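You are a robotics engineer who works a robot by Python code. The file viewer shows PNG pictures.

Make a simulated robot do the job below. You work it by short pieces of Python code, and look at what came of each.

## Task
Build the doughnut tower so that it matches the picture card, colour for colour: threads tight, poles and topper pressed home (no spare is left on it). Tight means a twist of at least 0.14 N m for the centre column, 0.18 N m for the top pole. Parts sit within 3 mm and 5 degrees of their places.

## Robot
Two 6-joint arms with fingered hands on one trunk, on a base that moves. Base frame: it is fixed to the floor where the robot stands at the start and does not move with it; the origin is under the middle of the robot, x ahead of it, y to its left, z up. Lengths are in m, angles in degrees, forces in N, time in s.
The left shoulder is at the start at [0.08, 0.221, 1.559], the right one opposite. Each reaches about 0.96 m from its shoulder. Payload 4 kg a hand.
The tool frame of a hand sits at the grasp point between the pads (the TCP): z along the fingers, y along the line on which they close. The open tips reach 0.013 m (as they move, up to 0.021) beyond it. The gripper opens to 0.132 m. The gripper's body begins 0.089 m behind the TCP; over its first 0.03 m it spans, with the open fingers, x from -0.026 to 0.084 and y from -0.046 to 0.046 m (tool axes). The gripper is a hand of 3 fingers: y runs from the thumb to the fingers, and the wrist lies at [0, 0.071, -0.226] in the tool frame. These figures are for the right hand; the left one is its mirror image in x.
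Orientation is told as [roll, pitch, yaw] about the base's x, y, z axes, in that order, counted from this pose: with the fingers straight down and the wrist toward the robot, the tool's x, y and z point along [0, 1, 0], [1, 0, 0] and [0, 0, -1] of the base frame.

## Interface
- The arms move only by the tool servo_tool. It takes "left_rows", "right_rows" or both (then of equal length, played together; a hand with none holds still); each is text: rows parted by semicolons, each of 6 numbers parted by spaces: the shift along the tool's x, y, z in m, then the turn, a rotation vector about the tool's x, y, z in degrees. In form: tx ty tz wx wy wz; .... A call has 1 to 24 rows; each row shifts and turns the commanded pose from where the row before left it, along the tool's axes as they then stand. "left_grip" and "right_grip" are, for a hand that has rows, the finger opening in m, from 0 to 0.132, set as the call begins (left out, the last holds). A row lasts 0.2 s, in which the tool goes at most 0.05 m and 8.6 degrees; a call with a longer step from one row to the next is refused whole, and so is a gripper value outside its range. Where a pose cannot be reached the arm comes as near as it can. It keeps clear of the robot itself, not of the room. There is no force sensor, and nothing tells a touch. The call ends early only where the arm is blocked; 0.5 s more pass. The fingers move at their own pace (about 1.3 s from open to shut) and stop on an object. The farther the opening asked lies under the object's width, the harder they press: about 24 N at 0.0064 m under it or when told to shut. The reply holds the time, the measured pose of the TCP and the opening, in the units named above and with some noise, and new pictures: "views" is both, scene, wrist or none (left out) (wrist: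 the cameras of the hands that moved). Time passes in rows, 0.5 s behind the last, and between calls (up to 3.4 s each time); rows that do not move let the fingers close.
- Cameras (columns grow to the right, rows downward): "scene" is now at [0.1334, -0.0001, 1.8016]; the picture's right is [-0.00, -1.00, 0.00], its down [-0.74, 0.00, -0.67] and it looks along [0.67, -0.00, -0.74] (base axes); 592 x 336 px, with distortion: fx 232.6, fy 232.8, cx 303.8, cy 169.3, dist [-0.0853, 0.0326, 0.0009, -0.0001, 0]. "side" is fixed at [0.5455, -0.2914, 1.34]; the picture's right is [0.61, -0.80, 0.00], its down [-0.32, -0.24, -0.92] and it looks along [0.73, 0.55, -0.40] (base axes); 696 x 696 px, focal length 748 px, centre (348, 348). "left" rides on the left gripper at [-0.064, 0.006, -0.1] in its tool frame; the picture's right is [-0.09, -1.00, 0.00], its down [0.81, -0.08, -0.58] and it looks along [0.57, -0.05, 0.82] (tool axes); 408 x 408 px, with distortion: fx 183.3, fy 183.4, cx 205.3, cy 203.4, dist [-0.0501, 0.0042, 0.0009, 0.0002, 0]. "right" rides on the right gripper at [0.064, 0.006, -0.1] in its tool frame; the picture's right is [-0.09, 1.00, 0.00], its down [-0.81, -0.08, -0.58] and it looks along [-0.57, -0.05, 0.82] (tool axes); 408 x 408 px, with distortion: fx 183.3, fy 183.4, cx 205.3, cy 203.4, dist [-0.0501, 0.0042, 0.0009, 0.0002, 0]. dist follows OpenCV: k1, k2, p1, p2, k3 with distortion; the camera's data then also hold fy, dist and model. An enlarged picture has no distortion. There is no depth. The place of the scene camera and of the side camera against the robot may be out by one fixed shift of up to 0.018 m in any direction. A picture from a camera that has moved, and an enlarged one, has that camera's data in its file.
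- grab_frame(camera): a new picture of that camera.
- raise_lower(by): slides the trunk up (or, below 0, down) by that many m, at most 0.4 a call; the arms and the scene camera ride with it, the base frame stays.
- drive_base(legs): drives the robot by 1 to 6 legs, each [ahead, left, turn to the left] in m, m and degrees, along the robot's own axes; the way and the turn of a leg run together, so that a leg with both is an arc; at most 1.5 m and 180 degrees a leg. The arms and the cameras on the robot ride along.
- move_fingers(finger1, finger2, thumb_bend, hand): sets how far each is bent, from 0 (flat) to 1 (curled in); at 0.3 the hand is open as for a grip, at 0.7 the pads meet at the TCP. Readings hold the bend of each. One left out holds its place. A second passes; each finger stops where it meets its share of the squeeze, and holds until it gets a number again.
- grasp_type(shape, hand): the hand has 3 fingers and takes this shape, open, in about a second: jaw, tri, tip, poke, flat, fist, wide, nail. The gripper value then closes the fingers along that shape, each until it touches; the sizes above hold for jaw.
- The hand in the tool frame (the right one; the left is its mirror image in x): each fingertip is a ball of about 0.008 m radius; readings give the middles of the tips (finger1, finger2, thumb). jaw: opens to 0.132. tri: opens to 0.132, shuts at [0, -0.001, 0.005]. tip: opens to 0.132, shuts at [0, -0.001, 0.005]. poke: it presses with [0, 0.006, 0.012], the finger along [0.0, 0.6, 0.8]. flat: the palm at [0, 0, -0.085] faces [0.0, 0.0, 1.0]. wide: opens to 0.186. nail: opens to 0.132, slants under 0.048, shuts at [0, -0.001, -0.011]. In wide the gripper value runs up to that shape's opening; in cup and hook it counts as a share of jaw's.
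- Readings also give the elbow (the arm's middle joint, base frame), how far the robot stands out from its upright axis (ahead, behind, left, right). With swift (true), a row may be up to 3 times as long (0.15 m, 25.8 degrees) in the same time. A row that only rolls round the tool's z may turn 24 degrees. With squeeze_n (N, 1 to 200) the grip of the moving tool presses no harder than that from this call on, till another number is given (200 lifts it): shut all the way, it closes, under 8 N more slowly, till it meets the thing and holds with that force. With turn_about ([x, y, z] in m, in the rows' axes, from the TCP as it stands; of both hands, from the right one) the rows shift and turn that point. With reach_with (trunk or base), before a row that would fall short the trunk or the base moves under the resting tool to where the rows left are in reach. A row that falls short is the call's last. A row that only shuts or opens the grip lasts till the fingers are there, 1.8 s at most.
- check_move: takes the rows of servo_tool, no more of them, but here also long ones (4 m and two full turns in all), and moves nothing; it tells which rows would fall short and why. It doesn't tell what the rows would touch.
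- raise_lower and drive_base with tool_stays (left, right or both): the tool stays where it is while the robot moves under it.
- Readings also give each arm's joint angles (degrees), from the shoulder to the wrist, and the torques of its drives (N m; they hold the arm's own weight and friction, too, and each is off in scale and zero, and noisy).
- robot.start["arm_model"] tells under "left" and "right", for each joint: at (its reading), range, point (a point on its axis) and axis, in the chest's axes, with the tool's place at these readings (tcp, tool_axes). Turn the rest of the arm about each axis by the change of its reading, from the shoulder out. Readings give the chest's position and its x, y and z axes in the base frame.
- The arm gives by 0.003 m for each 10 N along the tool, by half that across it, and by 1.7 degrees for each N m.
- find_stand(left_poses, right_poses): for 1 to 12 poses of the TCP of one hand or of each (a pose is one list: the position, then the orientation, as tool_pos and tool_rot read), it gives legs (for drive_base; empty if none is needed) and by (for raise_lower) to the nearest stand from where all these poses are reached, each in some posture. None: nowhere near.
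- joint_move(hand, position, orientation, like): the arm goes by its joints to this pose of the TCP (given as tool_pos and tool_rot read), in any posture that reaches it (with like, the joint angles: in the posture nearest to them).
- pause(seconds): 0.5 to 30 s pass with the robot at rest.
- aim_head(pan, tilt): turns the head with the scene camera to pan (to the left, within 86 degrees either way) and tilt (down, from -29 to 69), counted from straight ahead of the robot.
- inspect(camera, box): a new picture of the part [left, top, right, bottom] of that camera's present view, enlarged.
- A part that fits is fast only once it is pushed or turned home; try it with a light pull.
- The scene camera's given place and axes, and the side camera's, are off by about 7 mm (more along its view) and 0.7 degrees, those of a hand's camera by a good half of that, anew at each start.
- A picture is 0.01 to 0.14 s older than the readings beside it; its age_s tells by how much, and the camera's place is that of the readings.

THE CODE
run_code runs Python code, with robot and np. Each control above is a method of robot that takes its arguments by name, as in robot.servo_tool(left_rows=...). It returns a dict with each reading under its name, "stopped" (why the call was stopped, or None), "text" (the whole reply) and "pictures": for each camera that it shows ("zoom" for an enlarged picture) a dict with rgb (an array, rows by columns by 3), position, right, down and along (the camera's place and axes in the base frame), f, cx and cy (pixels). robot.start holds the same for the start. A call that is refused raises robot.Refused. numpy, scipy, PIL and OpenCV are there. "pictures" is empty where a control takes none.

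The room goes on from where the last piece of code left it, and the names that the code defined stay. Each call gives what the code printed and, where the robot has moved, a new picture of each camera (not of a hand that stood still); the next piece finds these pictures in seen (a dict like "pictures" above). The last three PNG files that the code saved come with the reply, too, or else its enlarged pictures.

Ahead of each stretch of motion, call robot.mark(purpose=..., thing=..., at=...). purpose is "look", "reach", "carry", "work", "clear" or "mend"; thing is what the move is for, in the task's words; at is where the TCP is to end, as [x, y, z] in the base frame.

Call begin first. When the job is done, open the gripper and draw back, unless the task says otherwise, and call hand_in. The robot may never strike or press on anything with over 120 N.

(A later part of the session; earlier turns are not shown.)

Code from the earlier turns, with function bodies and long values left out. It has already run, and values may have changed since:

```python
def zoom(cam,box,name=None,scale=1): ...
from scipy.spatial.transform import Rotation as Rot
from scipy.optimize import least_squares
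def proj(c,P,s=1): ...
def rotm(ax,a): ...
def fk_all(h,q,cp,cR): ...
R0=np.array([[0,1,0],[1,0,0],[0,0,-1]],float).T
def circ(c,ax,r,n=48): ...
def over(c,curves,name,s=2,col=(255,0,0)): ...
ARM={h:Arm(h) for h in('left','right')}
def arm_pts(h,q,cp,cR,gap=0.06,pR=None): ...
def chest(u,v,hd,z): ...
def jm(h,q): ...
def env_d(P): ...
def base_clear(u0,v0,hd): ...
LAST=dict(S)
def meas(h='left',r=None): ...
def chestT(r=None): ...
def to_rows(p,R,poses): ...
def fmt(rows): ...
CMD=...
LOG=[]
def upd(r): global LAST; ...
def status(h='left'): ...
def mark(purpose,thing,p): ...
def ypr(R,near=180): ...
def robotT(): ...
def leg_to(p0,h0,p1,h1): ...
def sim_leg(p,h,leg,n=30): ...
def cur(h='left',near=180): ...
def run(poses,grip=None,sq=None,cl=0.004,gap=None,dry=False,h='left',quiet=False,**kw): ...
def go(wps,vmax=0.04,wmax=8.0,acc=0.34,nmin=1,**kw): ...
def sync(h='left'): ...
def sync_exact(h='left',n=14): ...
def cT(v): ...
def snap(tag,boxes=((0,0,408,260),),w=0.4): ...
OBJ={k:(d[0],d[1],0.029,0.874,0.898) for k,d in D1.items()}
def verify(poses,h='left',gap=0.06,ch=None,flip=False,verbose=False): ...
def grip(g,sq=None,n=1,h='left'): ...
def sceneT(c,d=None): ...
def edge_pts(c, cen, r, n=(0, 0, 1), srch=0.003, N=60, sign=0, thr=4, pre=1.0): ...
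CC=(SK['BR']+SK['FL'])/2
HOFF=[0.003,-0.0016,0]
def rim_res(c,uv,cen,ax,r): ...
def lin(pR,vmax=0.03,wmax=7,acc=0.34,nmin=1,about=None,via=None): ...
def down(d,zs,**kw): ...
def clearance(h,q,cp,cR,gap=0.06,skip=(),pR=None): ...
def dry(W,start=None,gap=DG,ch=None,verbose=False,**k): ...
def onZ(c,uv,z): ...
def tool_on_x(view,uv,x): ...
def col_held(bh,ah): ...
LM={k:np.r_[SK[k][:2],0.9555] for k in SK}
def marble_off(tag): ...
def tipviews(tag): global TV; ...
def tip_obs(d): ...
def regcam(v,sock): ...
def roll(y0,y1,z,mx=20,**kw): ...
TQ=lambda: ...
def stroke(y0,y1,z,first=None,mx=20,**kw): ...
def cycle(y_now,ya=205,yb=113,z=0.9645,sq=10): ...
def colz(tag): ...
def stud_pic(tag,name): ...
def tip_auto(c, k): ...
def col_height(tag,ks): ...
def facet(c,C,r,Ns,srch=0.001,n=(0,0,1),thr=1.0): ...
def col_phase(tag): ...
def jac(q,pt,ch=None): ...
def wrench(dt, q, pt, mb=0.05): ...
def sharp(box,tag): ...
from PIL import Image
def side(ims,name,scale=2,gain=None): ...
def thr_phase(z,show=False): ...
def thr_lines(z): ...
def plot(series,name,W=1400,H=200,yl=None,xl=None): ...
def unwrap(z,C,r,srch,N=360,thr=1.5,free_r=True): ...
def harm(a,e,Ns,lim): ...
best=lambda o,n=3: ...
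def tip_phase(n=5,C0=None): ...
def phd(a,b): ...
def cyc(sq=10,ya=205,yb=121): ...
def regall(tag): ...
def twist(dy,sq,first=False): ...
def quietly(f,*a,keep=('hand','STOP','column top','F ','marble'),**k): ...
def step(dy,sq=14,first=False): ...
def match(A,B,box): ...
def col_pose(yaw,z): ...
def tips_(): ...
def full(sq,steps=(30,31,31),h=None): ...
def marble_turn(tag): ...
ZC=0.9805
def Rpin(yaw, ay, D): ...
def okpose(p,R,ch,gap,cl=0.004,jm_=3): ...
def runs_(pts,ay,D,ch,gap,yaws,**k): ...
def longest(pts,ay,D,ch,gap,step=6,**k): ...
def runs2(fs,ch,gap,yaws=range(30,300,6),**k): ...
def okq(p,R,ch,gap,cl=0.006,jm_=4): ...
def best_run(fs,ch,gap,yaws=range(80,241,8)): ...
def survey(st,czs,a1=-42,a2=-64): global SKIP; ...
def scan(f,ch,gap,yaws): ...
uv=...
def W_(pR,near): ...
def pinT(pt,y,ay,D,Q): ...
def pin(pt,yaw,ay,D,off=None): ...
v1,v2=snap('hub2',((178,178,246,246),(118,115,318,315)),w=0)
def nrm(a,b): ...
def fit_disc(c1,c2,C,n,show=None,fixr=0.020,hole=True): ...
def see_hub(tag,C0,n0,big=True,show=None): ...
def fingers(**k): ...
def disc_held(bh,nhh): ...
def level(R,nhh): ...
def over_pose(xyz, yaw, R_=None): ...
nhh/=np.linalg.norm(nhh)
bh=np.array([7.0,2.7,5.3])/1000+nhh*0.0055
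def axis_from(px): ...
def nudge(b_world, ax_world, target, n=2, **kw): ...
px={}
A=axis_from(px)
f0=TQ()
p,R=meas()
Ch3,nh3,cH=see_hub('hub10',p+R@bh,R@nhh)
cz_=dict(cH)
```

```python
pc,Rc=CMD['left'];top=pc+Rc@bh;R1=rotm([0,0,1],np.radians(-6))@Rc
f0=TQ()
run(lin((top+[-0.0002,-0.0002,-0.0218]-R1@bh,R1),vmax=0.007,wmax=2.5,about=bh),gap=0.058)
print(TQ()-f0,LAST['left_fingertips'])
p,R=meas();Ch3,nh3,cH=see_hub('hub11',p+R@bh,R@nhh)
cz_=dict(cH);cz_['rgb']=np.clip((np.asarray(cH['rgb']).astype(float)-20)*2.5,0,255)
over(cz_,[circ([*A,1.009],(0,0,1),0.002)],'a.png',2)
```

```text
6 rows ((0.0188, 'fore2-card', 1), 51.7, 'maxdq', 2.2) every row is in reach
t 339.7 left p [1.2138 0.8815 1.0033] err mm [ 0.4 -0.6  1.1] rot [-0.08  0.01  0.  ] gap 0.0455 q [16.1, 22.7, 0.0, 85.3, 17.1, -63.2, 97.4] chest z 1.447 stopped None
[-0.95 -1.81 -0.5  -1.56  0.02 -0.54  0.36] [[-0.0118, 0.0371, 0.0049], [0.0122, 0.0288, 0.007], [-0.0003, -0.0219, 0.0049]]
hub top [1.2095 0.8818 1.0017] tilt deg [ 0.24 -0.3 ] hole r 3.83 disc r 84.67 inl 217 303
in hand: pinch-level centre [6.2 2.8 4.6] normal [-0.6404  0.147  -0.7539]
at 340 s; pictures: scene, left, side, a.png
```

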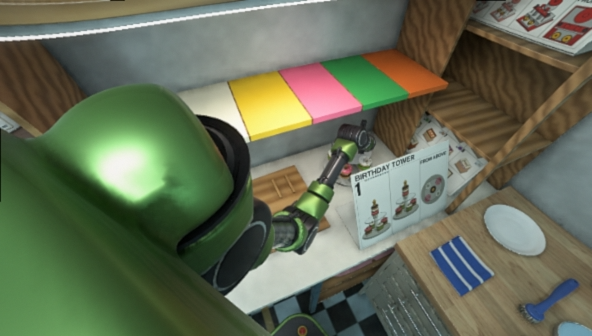

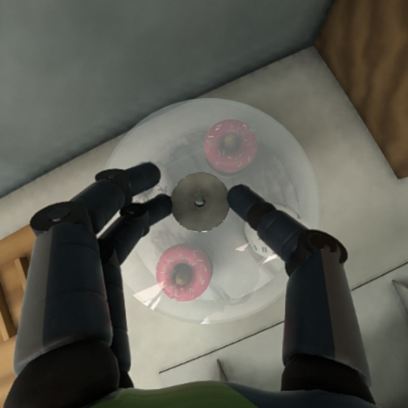

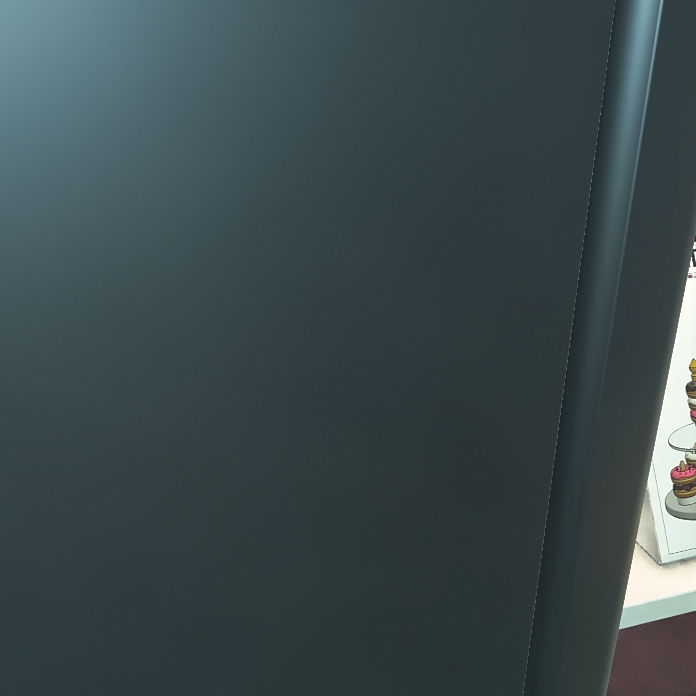

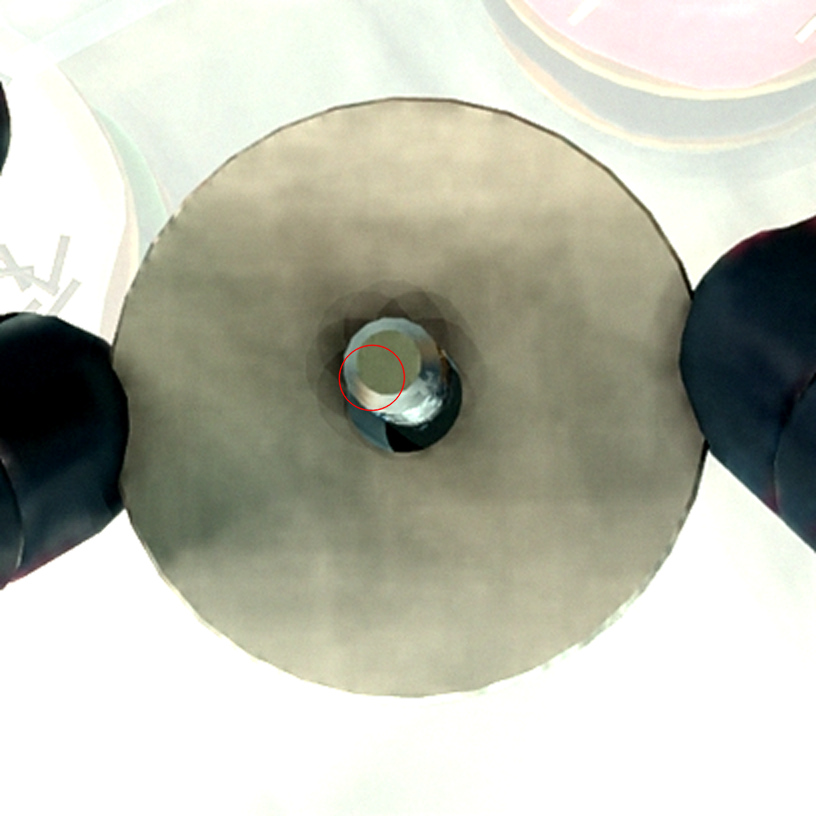

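```python
HELD=None;CT=np.array([1.2095,0.8825])
OBJ['hub']=(*CT,0.020,0.98,1.000);OBJ['disc']=(*CT,0.085,0.9805,0.9845);OBJ['column']=(*CT,0.014,0.88,ZC);OBJ['colstud']=(*CT,0.003,0.98,1.009)
c0=cur(near=150);print(c0)
W=[[c0[0]-0.004,c0[1]-0.003,c0[2]+0.020,*c0[3:]],[c0[0]-0.06,c0[1]-0.02,c0[2]+0.032,*c0[3:]],[0.95,0.80,1.03,c0[3]+3,c0[4],c0[5]]]
SKIP={'marble','hub','disc'}
print(dry(W,gap=0.058,verbose=True))
mark('clear','clear disc',W[-1][:3])
grip(0.058)
# a top picture of the seated disc and stud for later use
tipviews('d3');p,R=meas();Ch3,nh3,cH=see_hub('hub12',p+R@bh,R@nhh)
cz_=dict(cH);cz_['rgb']=np.clip((np.asarray(cH['rgb']).astype(float)-20)*2.5,0,255)
over(cz_,[circ(Ch3,nh3,0.0196)],'a.png',2)
```

```text
[  1.2133   0.8821   1.0022 144.5709 -39.9973 -11.5556]
1 [1.2121 0.881  1.0145] [ 16.  23.   0.  86.  17. -64.  98.] 0.025 fing-colstud
2 [1.1954 0.8743 1.029 ] [ 17.  21.   0.  91.  17. -68.  99.] 0.02 fing-colstud
3 [1.1606 0.8643 1.0341] [ 18.  17.   0.  99.  17. -71.  98.] 0.025 wrist-shelf
4 [1.1256 0.8537 1.0342] [ 20.  12.   0. 106.  18. -74.  98.] 0.028 wrist-shelf
5 [1.0906 0.843  1.034 ] [ 21.   7.   0. 112.  19. -75.  97.] 0.033 wrist-shelf
6 [1.0556 0.8323 1.0335] [ 23.   2.   0. 118.  20. -77.  96.] 0.037 wrist-shelf
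7 [1.0206 0.8216 1.0327] [ 26.  -3.   0. 123.  21. -78.  95.] 0.043 wrist-shelf
8 [0.9857 0.8109 1.0315] [ 29.  -8.   0. 128.  23. -78.  93.] 0.051 wrist-shelf
9 [0.9619 0.8036 1.0305] [ 31. -11.   0. 131.  24. -79.  91.] 0.058 wrist-shelf
10 [0.95 0.8  1.03] [ 32. -13.   0. 132.  25. -79.  90.] 0.061 wrist-shelf
(10, ((0.0204, 'fing-colstud', 2), 14.7, 'maxdq', 7.9))
t 340.5 left p [1.2135 0.8811 1.0036] err mm [ 0.1 -1.1  1.4] rot [-0.12  0.15  0.02] gap 0.0424 q [16.1, 22.7, 0.0, 85.2, 17.1, -63.2, 97.5] chest z 1.447 stopped None
tips [[-0.0119, 0.0409, 0.0041], [0.0117, 0.0324, 0.0069], [-0.0005, -0.025, 0.0052]] [0.5, 0.55, 0.61]
hub top [1.2095 0.8812 1.0035] tilt deg [ 1.36 -1.97] hole r 3.69 disc r 83.17 inl 227 303
in hand: pinch-level centre [5.2 2.8 3.6] normal [-0.6289  0.118  -0.7685]
at 341 s; pictures: scene, left, side, b.png, a.png
```

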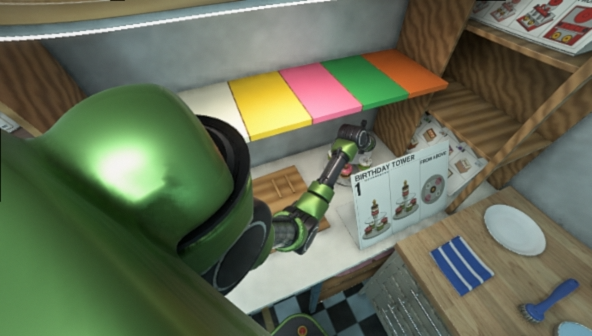

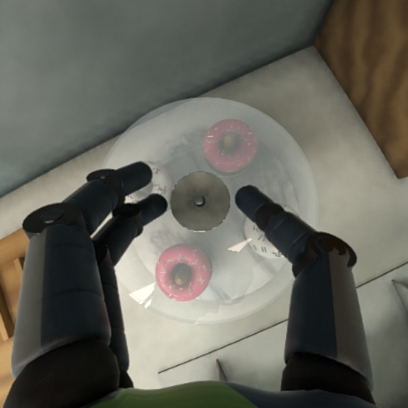

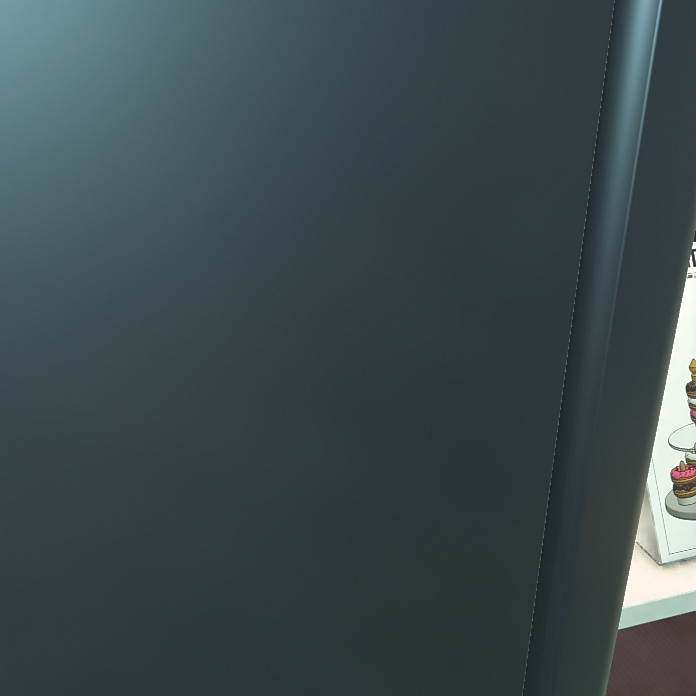

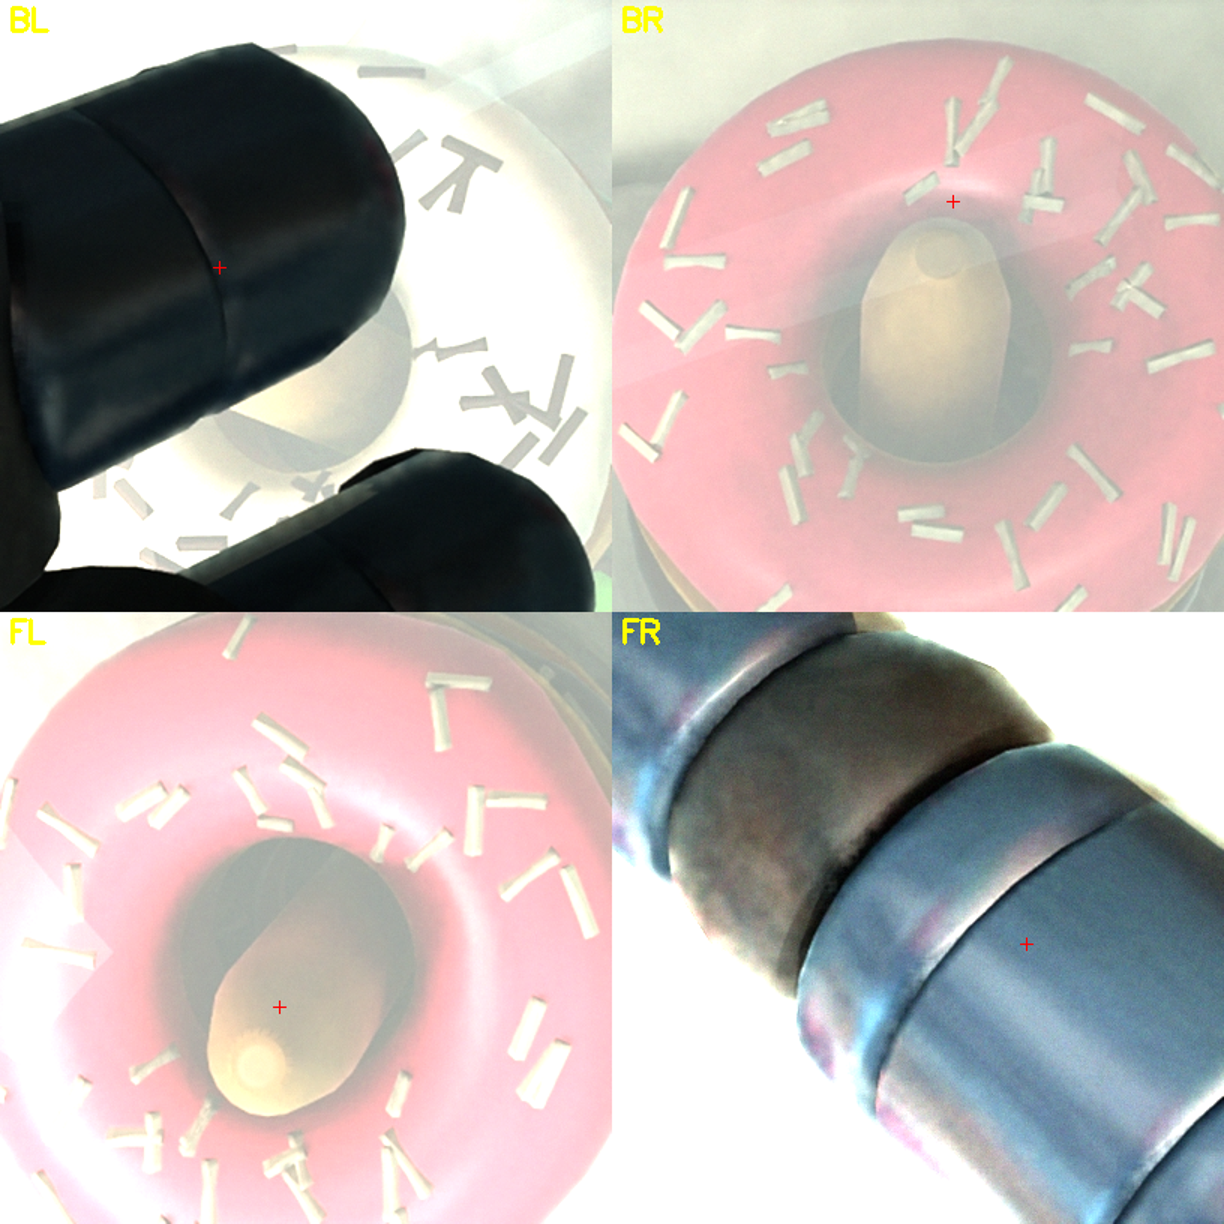

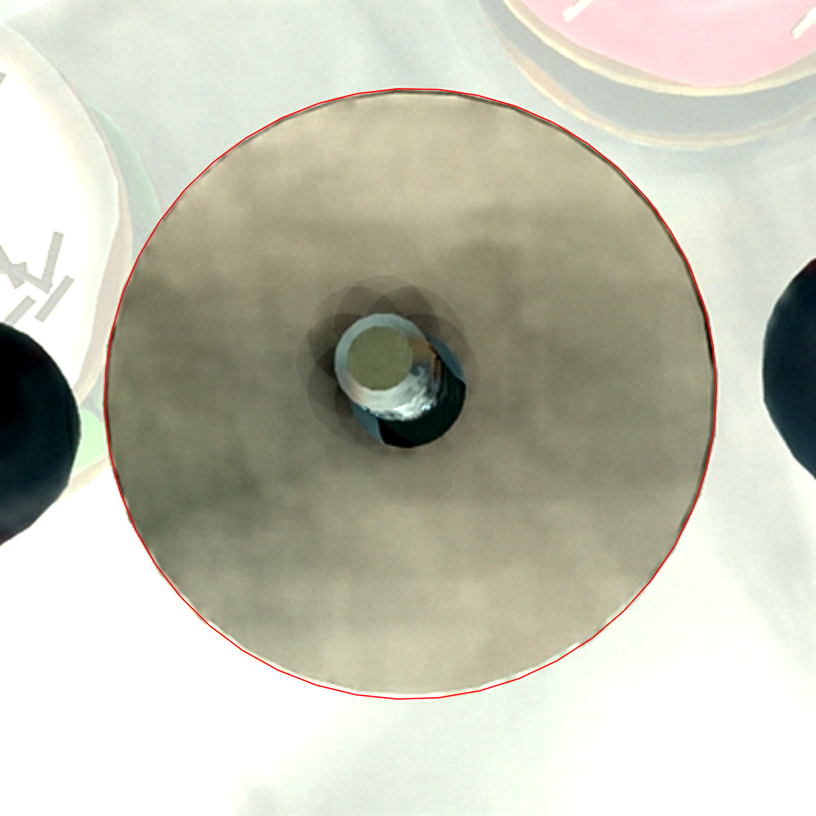

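```python
go(W,gap=0.058);SKIP={'marble'}
z=zoom('scene',(315,130,385,195),'a.png',2)
print(LAST['left_fingertips'])
```

```text
10 rows ((0.0204, 'fing-colstud', 2), 14.6, 'maxdq', 7.9) every row is in reach
t 343.7 left p [0.9488 0.8005 1.0304] err mm [-1.2  0.5  0.4] rot [ 0.01 -0.26 -0.13] gap 0.0578 q [33.1, -13.1, 0.0, 132.9, 25.7, -78.7, 89.1] chest z 1.448 stopped None
[[-0.0111, 0.0371, 0.0053], [0.0117, 0.038, 0.005], [-0.0001, -0.0378, 0.0041]]
at 344 s; pictures: scene, left, side, a.png
```

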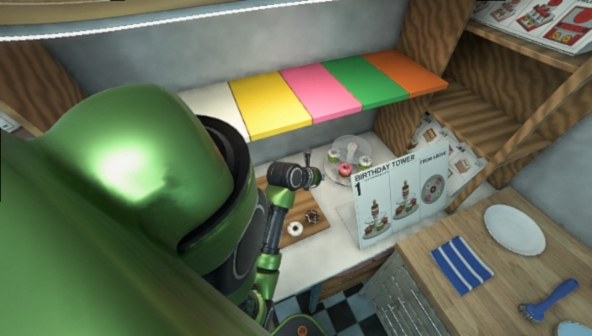

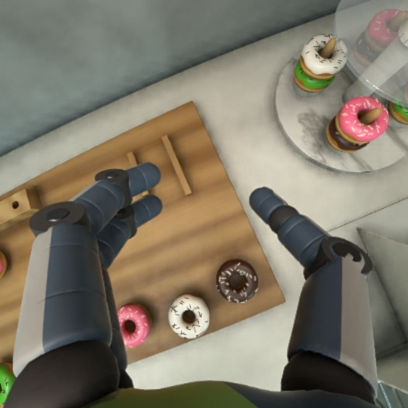

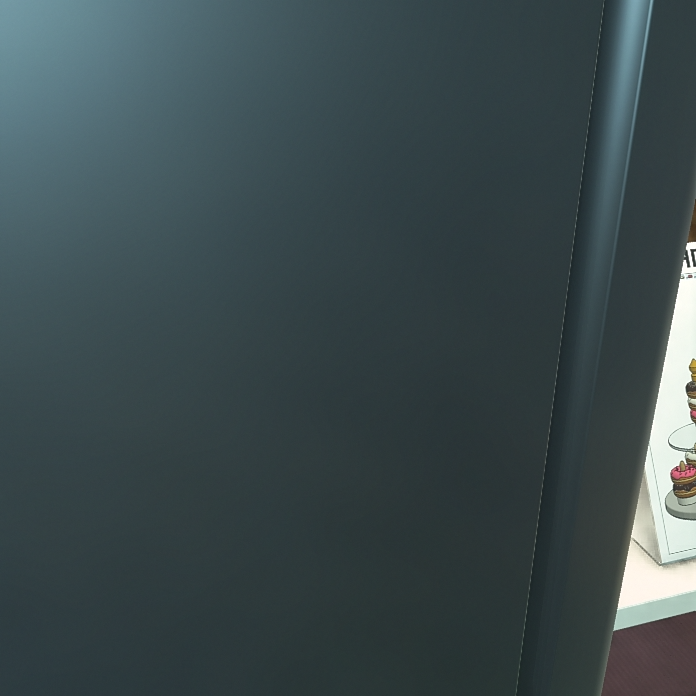

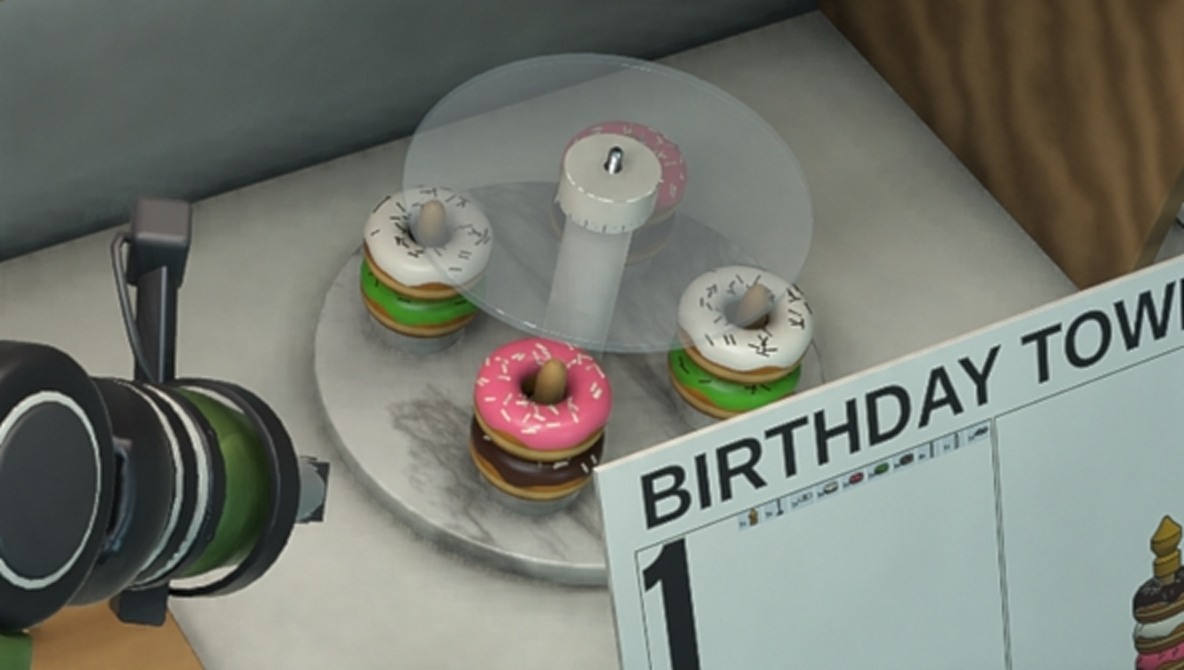

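```python
def headT(z):
    c=sceneT(z);c['position']=c['position']+HOFF;return c
ch_=headT(z)
obs={'BL':(433,203),'FL':(552,363),'FR':(759,288)}
offs=[onZ(ch_,np.array(uv)/2,0.9555)-LM[k] for k,uv in obs.items()];print(np.round(offs,4))
m=np.mean(offs,0);ch2=dict(ch_);ch2['position']=ch_['position']-m+np.r_[CT-CC[:2],0]
x=np.r_[CT,0.9845,0,0]
for sr_ in(0.005,0.003,0.0015):
    e=edge_pts(ch2,x[:3],0.085,nrm(*x[3:]),sr_,200,thr=1.0)
    s=least_squares(lambda x:np.r_[rim_res(ch2,e,x[:3],nrm(*x[3:]),0.085)/0.0003,(x[:2]-CT)/0.001],x,loss='cauchy',x_scale=1e-3);x=s.x
print(x[:3],np.degrees(x[3:]),(np.abs(s.fun)<1.5).sum(),len(s.fun))
over(ch2,[circ([*CT,0.9845],(0,0,1),0.085,120),circ([*CT,0.9995],(0,0,1),0.02),circ([*CT,1.009],(0,0,1),0.002)]+[np.array([LM[k]+np.r_[CT-CC[:2],0]]) for k in obs],'a.png',3)
v=snap('dside',((300,0,408,108),),w=0)[0];Image.fromarray(np.asarray(v['rgb']).astype(np.uint8)).resize((1020,1020),Image.BICUBIC).save('b.png')
```

```text
[[ 0.0029 -0.0041  0.    ]
 [ 0.0018 -0.0044  0.    ]
 [ 0.003  -0.0051  0.    ]]
[1.211  0.8831 0.9846] [-0.879  -1.3881] 157 194
at 344 s; pictures: a.png, b.png
```

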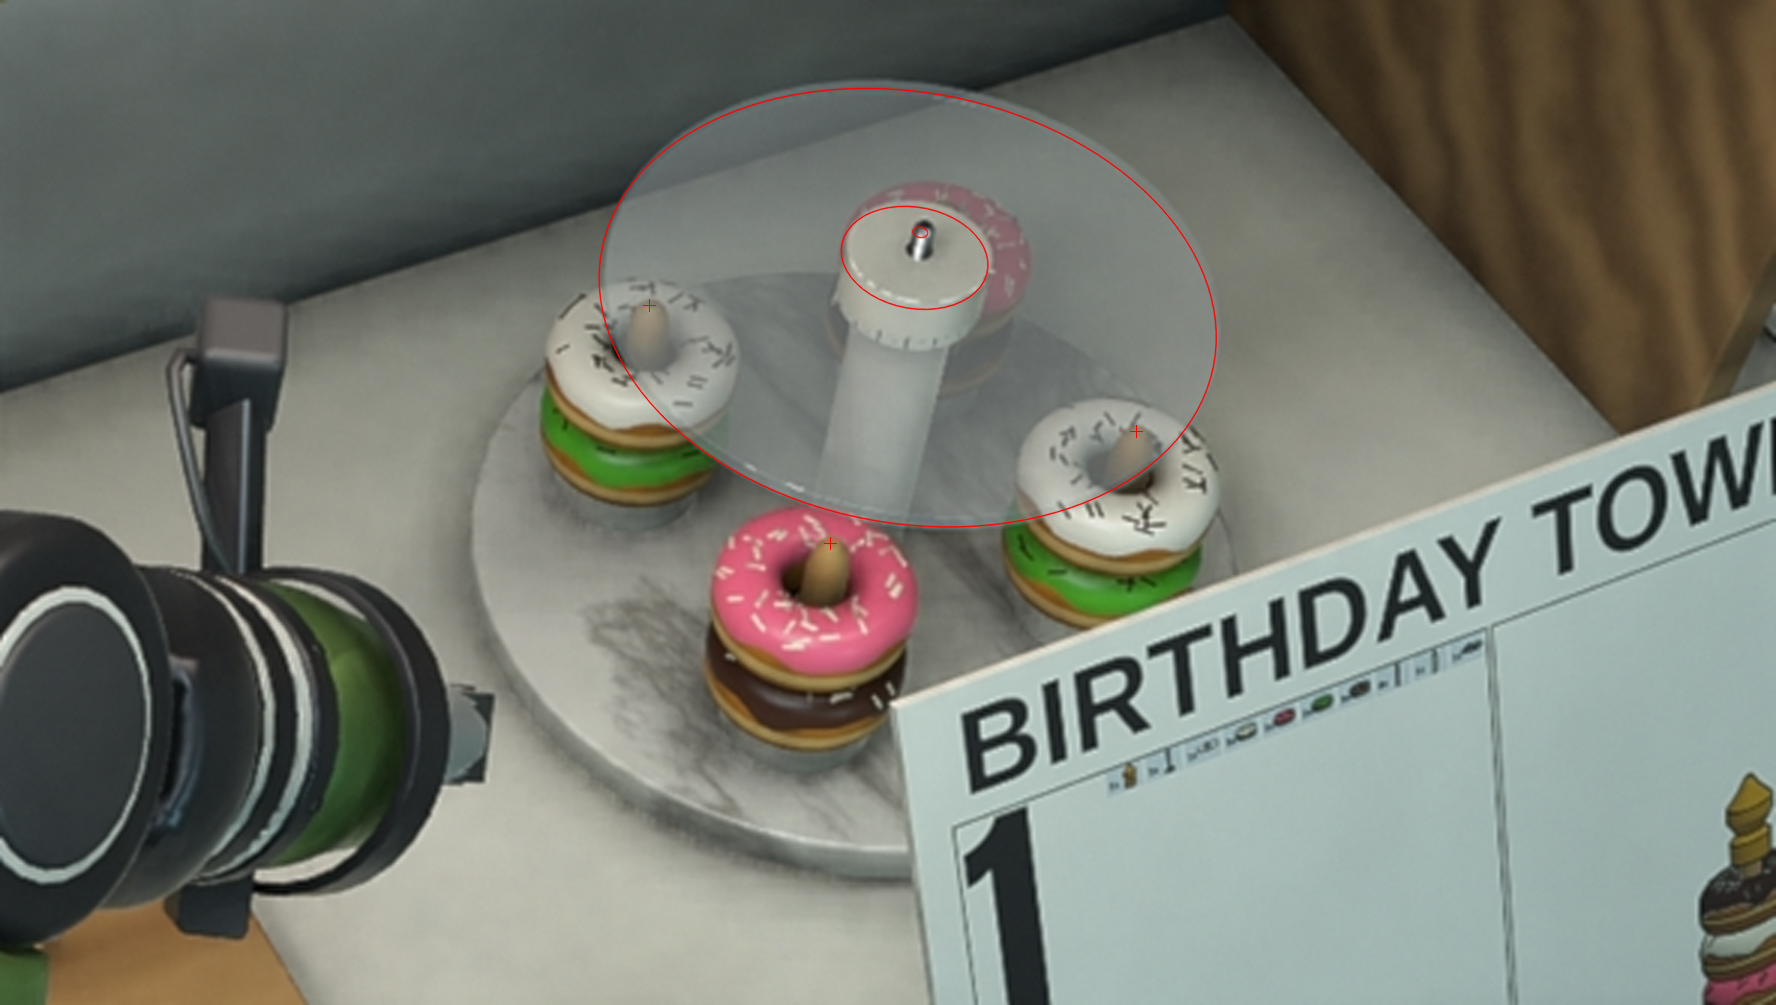

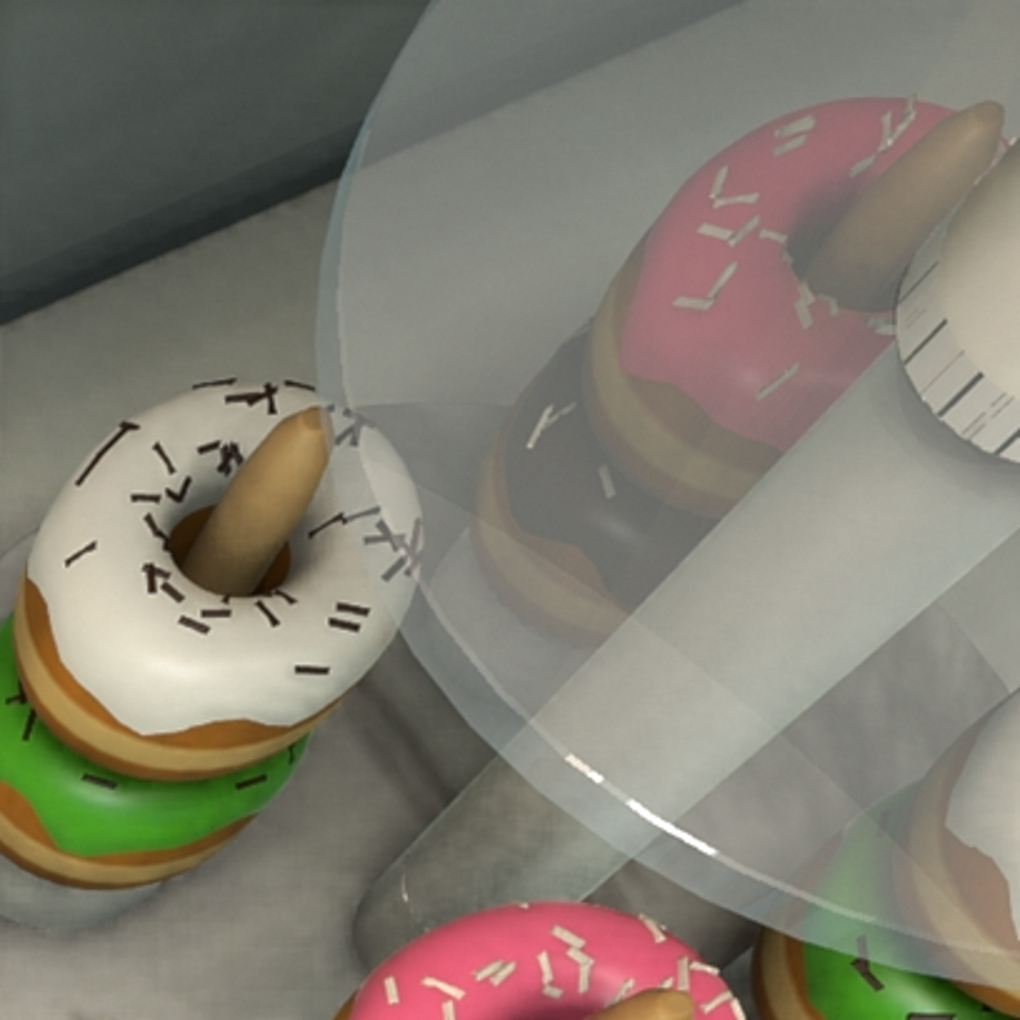

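```python
ZH=1.0015;ZST=1.0115
OBJ['hub']=(*CT,0.020,0.98,ZH);OBJ['disc']=(*CT,0.085,0.9825,0.9865);OBJ['colstud']=(*CT,0.003,0.98,ZST)
SKIP={'marble','hub','colstud','toppole','knob'}
def stroke_rng(ch,ay,zs=(1.008,1.014),cl=0.010,jm_=5):
    def ok(y):
        for z_ in zs:
            p,R=pin((*CT,z_),y,ay,0.054);q=[q for q in ARM['left'].ik(p,R,*ch) if q[5]<-15]
            if not q or jm('left',q[0])<jm_ or clearance('left',q[0],*ch,0.052,pR=(p,R))[0]<cl: return False
        return True
    if not ok(150): return None
    a=b=150
    while ok(a-2):a-=2
    while ok(b+2):b+=2
    return a,b,b-a
for st in((0.71,0.145,25),(0.74,0.15,25),(0.76,0.15,30),(0.72,0.17,25)):
    print(st,round(base_clear(*st),3))
    for cz in(1.46,1.48,1.50,1.52): print('   ',cz,[(ay,stroke_rng(chest(*st,cz),ay)) for ay in(-37,-40,-44)])
    SKIP2=SKIP
    for cz in(1.448,):
        print('   knob',scan(lambda y:pin((0.7092,0.6782,0.883),y,-40,0.054),chest(*st,cz),0.058,range(140,190,8)))
```

```text
(0.71, 0.145, 25) 0.084
    1.46 [(-37, (104, 216, 112)), (-40, (102, 214, 112)), (-44, (100, 166, 66))]
    1.48 [(-37, (108, 214, 106)), (-40, (106, 212, 106)), (-44, (102, 212, 110))]
    1.5 [(-37, (114, 212, 98)), (-40, (110, 210, 100)), (-44, (106, 208, 102))]
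    1.52 [(-37, (118, 210, 92)), (-40, (114, 208, 94)), (-44, (110, 206, 96))]
   knob 140:24 fing-pinkD j-3 q7=10 | 148:19 fing-pinkD j3 q7=16 | 156:14 fing-pinkD j10 q7=22 | 164:9 fing-pinkD j17 q7=28 | 172:5 fing-pinkD j21 q7=34 | 180:2 fing-pinkD j24 q7=42 | 188:-3 fing-pinkD j23 q7=51
(0.74, 0.15, 25) 0.066
    1.46 [(-37, (98, 174, 76)), (-40, (94, 168, 74)), (-44, (92, 162, 70))]
    1.48 [(-37, (102, 218, 116)), (-40, (98, 216, 118)), (-44, (96, 166, 70))]
    1.5 [(-37, (106, 216, 110)), (-40, (104, 214, 110)), (-44, (100, 214, 114))]
    1.52 [(-37, (110, 214, 104)), (-40, (108, 214, 106)), (-44, (104, 212, 108))]
   knob 140:24 fing-pinkD j-7 q7=6 | 148:19 fing-pinkD j-1 q7=11 | 156:14 fing-pinkD j4 q7=17 | 164:9 fing-pinkD j11 q7=23 | 172:5 fing-pinkD j13 q7=29 | 180:2 fing-pinkD j16 q7=35 | 188:-3 fing-pinkD j21 q7=43
(0.76, 0.15, 30) 0.061
    1.46 [(-37, (98, 174, 76)), (-40, (96, 168, 72)), (-44, (94, 162, 68))]
    1.48 [(-37, (102, 218, 116)), (-40, (100, 216, 116)), (-44, (96, 166, 70))]
    1.5 [(-37, (106, 216, 110)), (-40, (104, 214, 110)), (-44, (102, 214, 112))]
    1.52 [(-37, (112, 214, 102)), (-40, (108, 214, 106)), (-44, (106, 210, 104))]
   knob 140:24 fing-pinkD j-7 q7=6 | 148:19 fing-pinkD j-1 q7=12 | 156:14 fing-pinkD j4 q7=17 | 164:9 fing-pinkD j12 q7=23 | 172:5 fing-pinkD j18 q7=29 | 180:2 fing-pinkD j21 q7=36 | 188:-3 fing-pinkD j24 q7=44
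(0.72, 0.17, 25) 0.058
    1.46 [(-37, (96, 180, 84)), (-40, (94, 172, 78)), (-44, (92, 164, 72))]
    1.48 [(-37, (100, 216, 116)), (-40, (98, 214, 116)), (-44, (96, 168, 72))]
    1.5 [(-37, (106, 214, 108)), (-40, (102, 212, 110)), (-44, (98, 210, 112))]
    1.52 [(-37, (110, 212, 102)), (-40, (106, 210, 104)), (-44, (104, 208, 104))]
   knob 140:24 fing-pinkD j-5 q7=6 | 148:19 fing-pinkD j0 q7=12 | 156:14 fing-pinkD j6 q7=17 | 164:9 fing-pinkD j13 q7=23 | 172:5 fing-pinkD j15 q7=29 | 180:2 fing-pinkD j19 q7=36 | 188:-3 fing-pinkD j22 q7=45
at 344 s; pictures: none, as the robot has not moved
```

```python
rp,rh,cpn,hd=robotT();print(rp,rh,cpn,hd)
leg=leg_to(rp,rh,np.array([0.707,0.142]),25.0);print(leg)
q=np.array(LAST['left_joint angles']);SKIP={'marble'}
for u_,v_,h_ in sim_leg(rp,rh,leg,6):
    ch=chest(u_,v_,h_,cpn[2]);_,p_,R_=fk_all('left',q,*ch);print(round(base_clear(u_,v_,h_),3),p_.round(3),clearance('left',q,*ch,0.058), clearance('right',np.array(LAST['right_joint angles']),*ch,0.058))
mark('reach','top pole',[0.7092,0.6782,0.888])
upd(robot.drive_base(legs=[leg]));sync();sync_exact();status();print(robotT())
```

```text
[0.6769 0.2373] 19.049999999999997 [0.6788 0.2395 1.4478] 19.064958291456453
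[-0.0079, -0.0997, 5.95]
0.039 [0.944 0.787 1.033] (np.float64(0.07078598732723769), 'wrist-shelf') (np.float64(0.04610816314682168), 'fore2-counter')
0.048 [0.939 0.776 1.033] (np.float64(0.08109652847601281), 'wrist-shelf') (np.float64(0.04004632971556136), 'fore2-counter')
0.057 [0.934 0.764 1.033] (np.float64(0.08386719512397356), 'palm-card') (np.float64(0.03382893498274723), 'fore2-counter')
0.067 [0.929 0.752 1.033] (np.float64(0.08054974660829041), 'fing-card') (np.float64(0.027457841394704453), 'fore2-counter')
0.078 [0.924 0.741 1.033] (np.float64(0.07785693079632534), 'fing-card') (np.float64(0.020934957438885328), 'fore2-counter')
0.089 [0.92  0.729 1.033] (np.float64(0.0761262488496067), 'fing-card') (np.float64(0.0142622370721757), 'fore2-counter')
cmd shift mm [ 0.34 -1.68  0.01] rot [ 0.1  -0.05  0.14] rms 0.88 tips [-0.9 -0.1 -0.2  0.2 -0.9 -0.   0.2 -0.2 -0.2]
t 345.7 left p [0.9187 0.7326 1.0301] err mm [-0.3  1.7 -0. ] rot [-0.1   0.05 -0.14] gap 0.0578 q [33.1, -13.1, 0.0, 132.8, 25.7, -78.7, 89.1] chest z 1.447 stopped None
(array([0.7103, 0.1437]), 24.849999999999998, array([0.7071, 0.1481, 1.4471]), np.float64(24.98160781963886))
at 346 s; pictures: scene, right, left, side
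```

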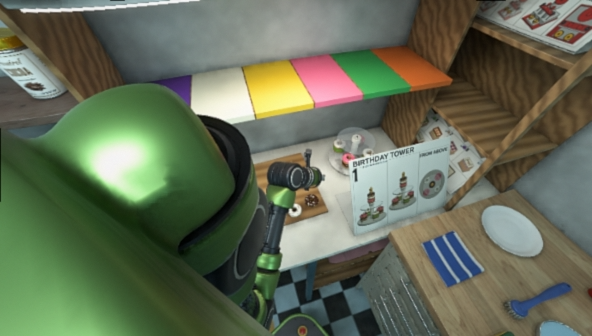

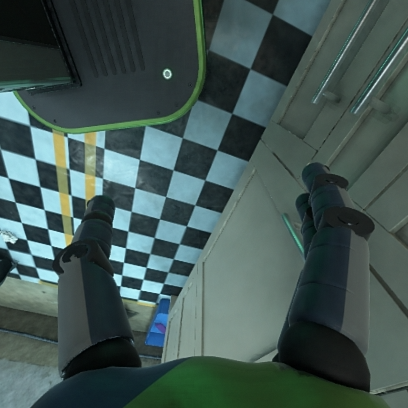

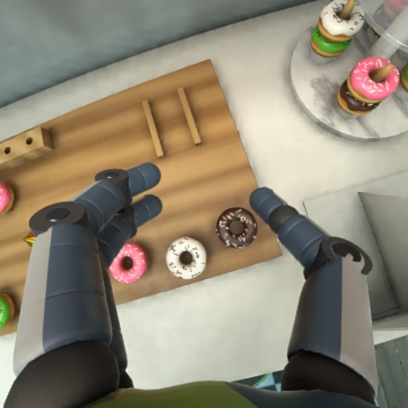

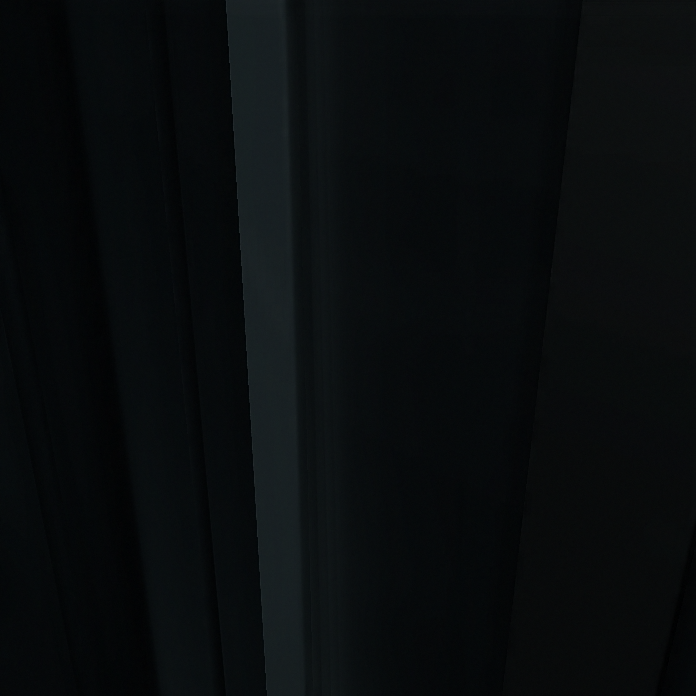

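```python
for r in LOG[-4:]: print(r['t'],r['right_joint angles'],r['right_joint torques'])
qR=np.array(LAST['right_joint angles']);ch=chestT();o=arm_pts('right',qR,*ch)
for k,s in o.items():
    d=env_d(s[:,:3])['counter']-s[:,3];i=d.argmin();print(k,s[i].round(3),round(d[i],3))
print(clearance('right',qR,ch[0]+[0,0,0.025],ch[1]))
```

```text
339.7 [0.0, -15.2, 0.0, 75.6, 0.0, -100.4, 0.1] [1.17, 4.93, 1.88, 5.1, 0.14, -0.75, 0.0]
340.5 [0.0, -15.1, 0.0, 75.6, 0.0, -100.4, 0.1] [1.99, 3.83, 2.24, 5.22, 0.06, -0.72, 0.02]
343.7 [0.0, -15.1, 0.0, 75.5, 0.0, -100.5, 0.1] [1.57, 3.52, 1.29, 5.88, 0.12, -0.68, 0.08]
345.7 [0.0, -15.0, 0.0, 75.5, 0.0, -100.5, 0.1] [1.15, 3.9, 1.88, 5.1, -0.04, -0.7, 0.03]
upper [ 0.814 -0.046  1.076  0.045] 0.348
elbow [ 0.861 -0.067  1.066  0.018] 0.328
fore1 [ 0.844 -0.032  1.013  0.038] 0.304
fore2 [1.111 0.092 0.848 0.04 ] 0.019
wrist [1.103 0.056 0.879 0.012] 0.055
neck [1.05  0.064 0.852 0.04 ] 0.08
palm [1.02  0.049 0.766 0.029] 0.121
cam [0.99  0.085 0.764 0.018] 0.162
fing [1.058 0.054 0.699 0.01 ] 0.101
(np.float64(0.018902423098295297), 'fore2-counter')
at 346 s; pictures: none, as the robot has not moved
```

```python
def Rpin(yaw,ay,D,dz=0.0015):
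    # line from the thumb to finger2 level and heading yaw; hand tilted by ay about it
    d=np.array([0.012,D,dz]);d/=np.linalg.norm(d);z=np.array([0,0,1.])-d*d[2];z/=np.linalg.norm(z);P_=np.column_stack([np.cross(d,z),d,z])
    return rotm([0,0,1],np.radians(yaw))@R0@rotm([0,1,0],np.radians(ay))@P_.T
POFF=np.array([0.006,0,0.005])
KN=np.array([0.7092,0.6782,0.8828]);KY,KA=158,-39
g=pin(KN,KY,KA,0.053);zt=g[1][:,2]
pre=(g[0]-zt*0.062,g[1])
W=[[0.79,0.655,0.985,*ypr(g[1],150)],W_(pre,150)]
SKIP={'marble'};print(dry(W,gap=0.058,verbose=True))
SKIP={'marble','knob'};print(verify([(g[0]-zt*s,g[1]) for s in np.linspace(0.062,0,8)],gap=0.058,verbose=True))
```

```text
1 [0.9094 0.7233 1.0273] [ 34. -15.   0. 134.  27. -79.  88.] 0.085 fing-card
2 [0.8898 0.7084 1.0215] [ 37. -18.   0. 136.  31. -81.  82.] 0.103 fing-card
3 [0.8604 0.6877 1.0119] [ 44. -23.   0. 138.  36. -84.  74.] 0.095 fing-whiteC
4 [0.8298 0.6697 1.0009] [ 52. -28.   0. 139.  41. -88.  64.] 0.065 fing-toppole
5 [0.7974 0.6568 0.9881] [ 62. -31.   0. 139.  44. -93.  54.] 0.034 fing-toppole
6 [0.764  0.6497 0.9734] [ 73. -32.   0. 137.  46. -99.  44.] 0.008 fing-toppole
7 [0.7311 0.6444 0.957 ] [  84.  -32.    0.  134.   47. -105.   35.] -0.008 fing-toppole
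8 [0.709  0.6424 0.9449] [  91.  -31.    0.  132.   47. -108.   29.] 0.012 fing-toppole
9 [0.6981 0.6422 0.9385] [  94.  -30.    0.  130.   46. -110.   26.] 0.023 fing-toppole
(9, ((-0.0078, 'fing-toppole', 7), 5.0, 'maxdq', 10.9))
1 [0.6981 0.6422 0.9385] [  94.  -30.    0.  130.   46. -110.   26.] 0.023 fing-toppole
2 [0.6999 0.6474 0.9316] [  92.  -30.    0.  129.   46. -108.   26.] 0.02 fing-toppole
3 [0.7018 0.6527 0.9247] [  91.  -29.    0.  127.   46. -107.   26.] 0.018 fing-toppole
4 [0.7036 0.6579 0.9179] [  90.  -29.    0.  126.   46. -106.   27.] 0.017 fing-toppole
5 [0.7055 0.6632 0.911 ] [  89.  -28.    0.  124.   46. -104.   27.] 0.018 fing-toppole
6 [0.7074 0.6685 0.9041] [  88.  -27.    0.  123.   46. -103.   27.] 0.019 fing-toppole
7 [0.7092 0.6737 0.8972] [  87.  -26.    0.  121.   46. -102.   27.] 0.018 fing-pinkD
8 [0.7111 0.679  0.8903] [  86.  -26.    0.  119.   46. -100.   27.] 0.013 fing-pinkD
((0.0135, 'fing-pinkD', 8), 5.0, 'maxdq', 1.6)
at 346 s; pictures: none, as the robot has not moved
```

```python
KY=162;g=pin(KN,KY,KA,0.053);zt=g[1][:,2];ang=ypr(g[1],150)
pre=(g[0]-zt*0.035+[0,0,0.012],g[1])
W=[[0.80,0.675,1.018,*ang],[0.725,0.655,1.002,*ang],[0.706,0.654,0.965,*ang],W_(pre,150)]
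SKIP={'marble'};print(dry(W,gap=0.058,verbose=True))
```

```text
1 [0.9083 0.725  1.0295] [ 34. -14.   0. 134.  27. -80.  88.] 0.086 fing-card
2 [0.8867 0.7134 1.0279] [ 38. -17.   0. 136.  30. -82.  83.] 0.105 fing-card
3 [0.8545 0.6973 1.0249] [ 45. -21.   0. 139.  35. -86.  76.] 0.1 fing-toppole
4 [0.8216 0.6829 1.021 ] [ 53. -25.   0. 141.  40. -91.  68.] 0.071 fing-toppole
5 [0.7878 0.6711 1.0163] [ 63. -28.   0. 142.  44. -96.  60.] 0.041 fing-toppole
6 [0.7535 0.661  1.011 ] [  74.  -30.    0.  142.   47. -102.   52.] 0.021 fing-toppole
7 [0.7209 0.6547 0.9985] [  85.  -30.    0.  140.   48. -108.   43.] 0.02 fing-toppole
8 [0.7061 0.654  0.9661] [  89.  -30.    0.  135.   48. -107.   36.] 0.016 fing-toppole
9 [0.7053 0.6559 0.9417] [  89.  -30.    0.  131.   47. -104.   33.] 0.017 fing-toppole
10 [0.7051 0.6579 0.9295] [  89.  -30.    0.  128.   46. -103.   31.] 0.018 fing-toppole
(10, ((0.0161, 'fing-toppole', 8), 5.0, 'maxdq', 10.9))
at 346 s; pictures: none, as the robot has not moved
```

```python
mark('reach','top pole',g[0])
go(W,gap=0.058)
c0=cT(snap('k1',((0,0,408,408),),w=0)[0]);uv=proj(c0,np.array([[0.7092,0.6782,0.887],[0.7092,0.6782,0.975]]));print(uv)
v1,v2=snap('k1',((uv[0,0]-36,uv[0,1]-36,uv[0,0]+36,uv[0,1]+36),(uv[1,0]-50,uv[1,1]-30,uv[1,0]+50,uv[1,1]+70)),w=0)
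Image.fromarray(np.hstack([v1['rgb'],v2['rgb']]).astype(np.uint8)).resize((1632,816),Image.BICUBIC).save('a.png')
```

```text
10 rows ((0.0161, 'fing-toppole', 8), 5.0, 'maxdq', 10.9) left hand would fall short: row 4, 5, 6, 7, 8, 9, 10 (row 4: the arm would meet the robot's body; short by 0.022 m and 1.0 degrees; another posture of the arm reaches the last pose; with reach_with the robot looks for a place from
Traceback (most recent call last):
  File "code241", line 3, in <module>
    go(W,gap=0.058)
    ~~^^^^^^^^^^^^^
  File "code37", line 28, in go
    def go(wps,vmax=0.04,wmax=8.0,acc=0.34,nmin=1,**kw): run(path(wps,vmax,wmax,acc,nmin),**kw)
                                                         ~~~^^^^^^^^^^^^^^^^^^^^^^^^^^^^^^^^^^^
  File "code37", line 17, in run
    assert not isinstance(v,str) and v[0][0]>cl and txt.startswith('every'),(v,txt)
           ^^^^^^^^^^^^^^^^^^^^^^^^^^^^^^^^^^^^^^^^^^^^^^^^^^^^^^^^^^^^^^^^
AssertionError: (((0.0161, 'fing-toppole', 8), 5.0, 'maxdq', 10.9), "left hand would fall short: row 4, 5, 6, 7, 8, 9, 10 (row 4: the arm would meet the robot's body; short by 0.022 m and 1.0 degrees; another posture of the arm reaches the last pose; with reach_with the robot looks for a place from which the rows are in reach)")
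at 346 s; pictures: scene, side
```

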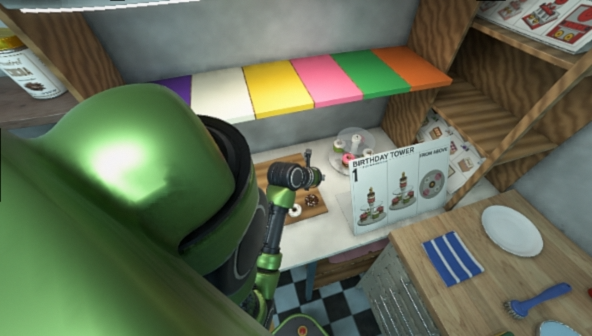

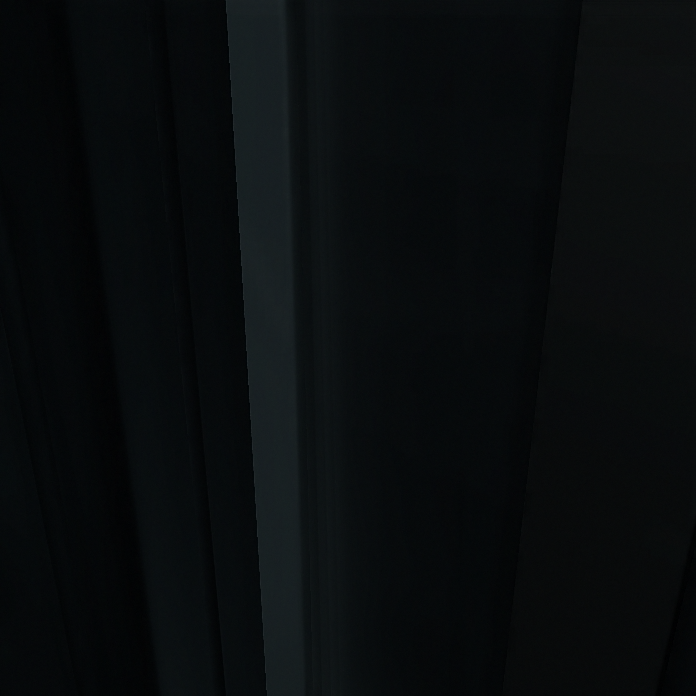

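```python
def chk(poses):
    rows,_,_=to_rows(*CMD['left'],poses);return robot.check_move(left_rows=fmt(rows))['text'].split('\n')[0]
ch=chestT();q0=np.array(LAST['left_joint angles'])
def fkq(q): _,p,R=fk_all('left',np.array(q,float),*ch);return p,R
import re
def first_bad(qs):
    t=chk([fkq(q) for q in qs])
    if t.startswith('every'): return None,t
    return int(re.search(r'row (\d+)',t).group(1))-1,t
for j4 in(115,135):
    for j1 in(20,35,50,65,80,95):
        qs=[[j1,-5,0,j4,25,-80,60]]+[[j1,j2,0,j4,25,-80,60] for j2 in range(-7,-51,-2)]
        i,t=first_bad(qs)
        o=arm_pts('left',np.array(qs[i or 0],float),*ch);e=ch[1].T@(o['elbow'][:,:3].mean(0)-ch[0])
        print(j4,j1,None if i is None else qs[i][1],e.round(3),t[t.find('('):][:60])
```

```text
115 20 -25 [-0.041  0.178 -0.356] (row 11: the arm would meet the robot's body; short by 0.028
115 35 -25 [-0.026  0.15  -0.356] (row 11: the arm would meet the robot's body; short by 0.016
115 50 -25 [-0.004  0.126 -0.356] (row 11: the arm would meet the robot's body; short by 0.025
115 65 -37 [-0.007  0.044 -0.322] (row 17: the arm would meet the robot's body; short by 0.003
115 80 None [ 0.077  0.226 -0.376] h
115 95 None [ 0.075  0.226 -0.376] h
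135 20 -25 [-0.041  0.178 -0.356] (row 11: the arm would meet the robot's body; short by 0.022
135 35 -25 [-0.026  0.15  -0.356] (row 11: the arm would meet the robot's body; short by 0.012
135 50 -25 [-0.004  0.126 -0.356] (row 11: the arm would meet the robot's body; short by 0.021
135 65 -37 [-0.007  0.044 -0.322] (row 17: the arm would meet the robot's body; short by 0.006
135 80 None [ 0.077  0.226 -0.376] h
135 95 None [ 0.075  0.226 -0.376] h
at 346 s; pictures: scene, side
```

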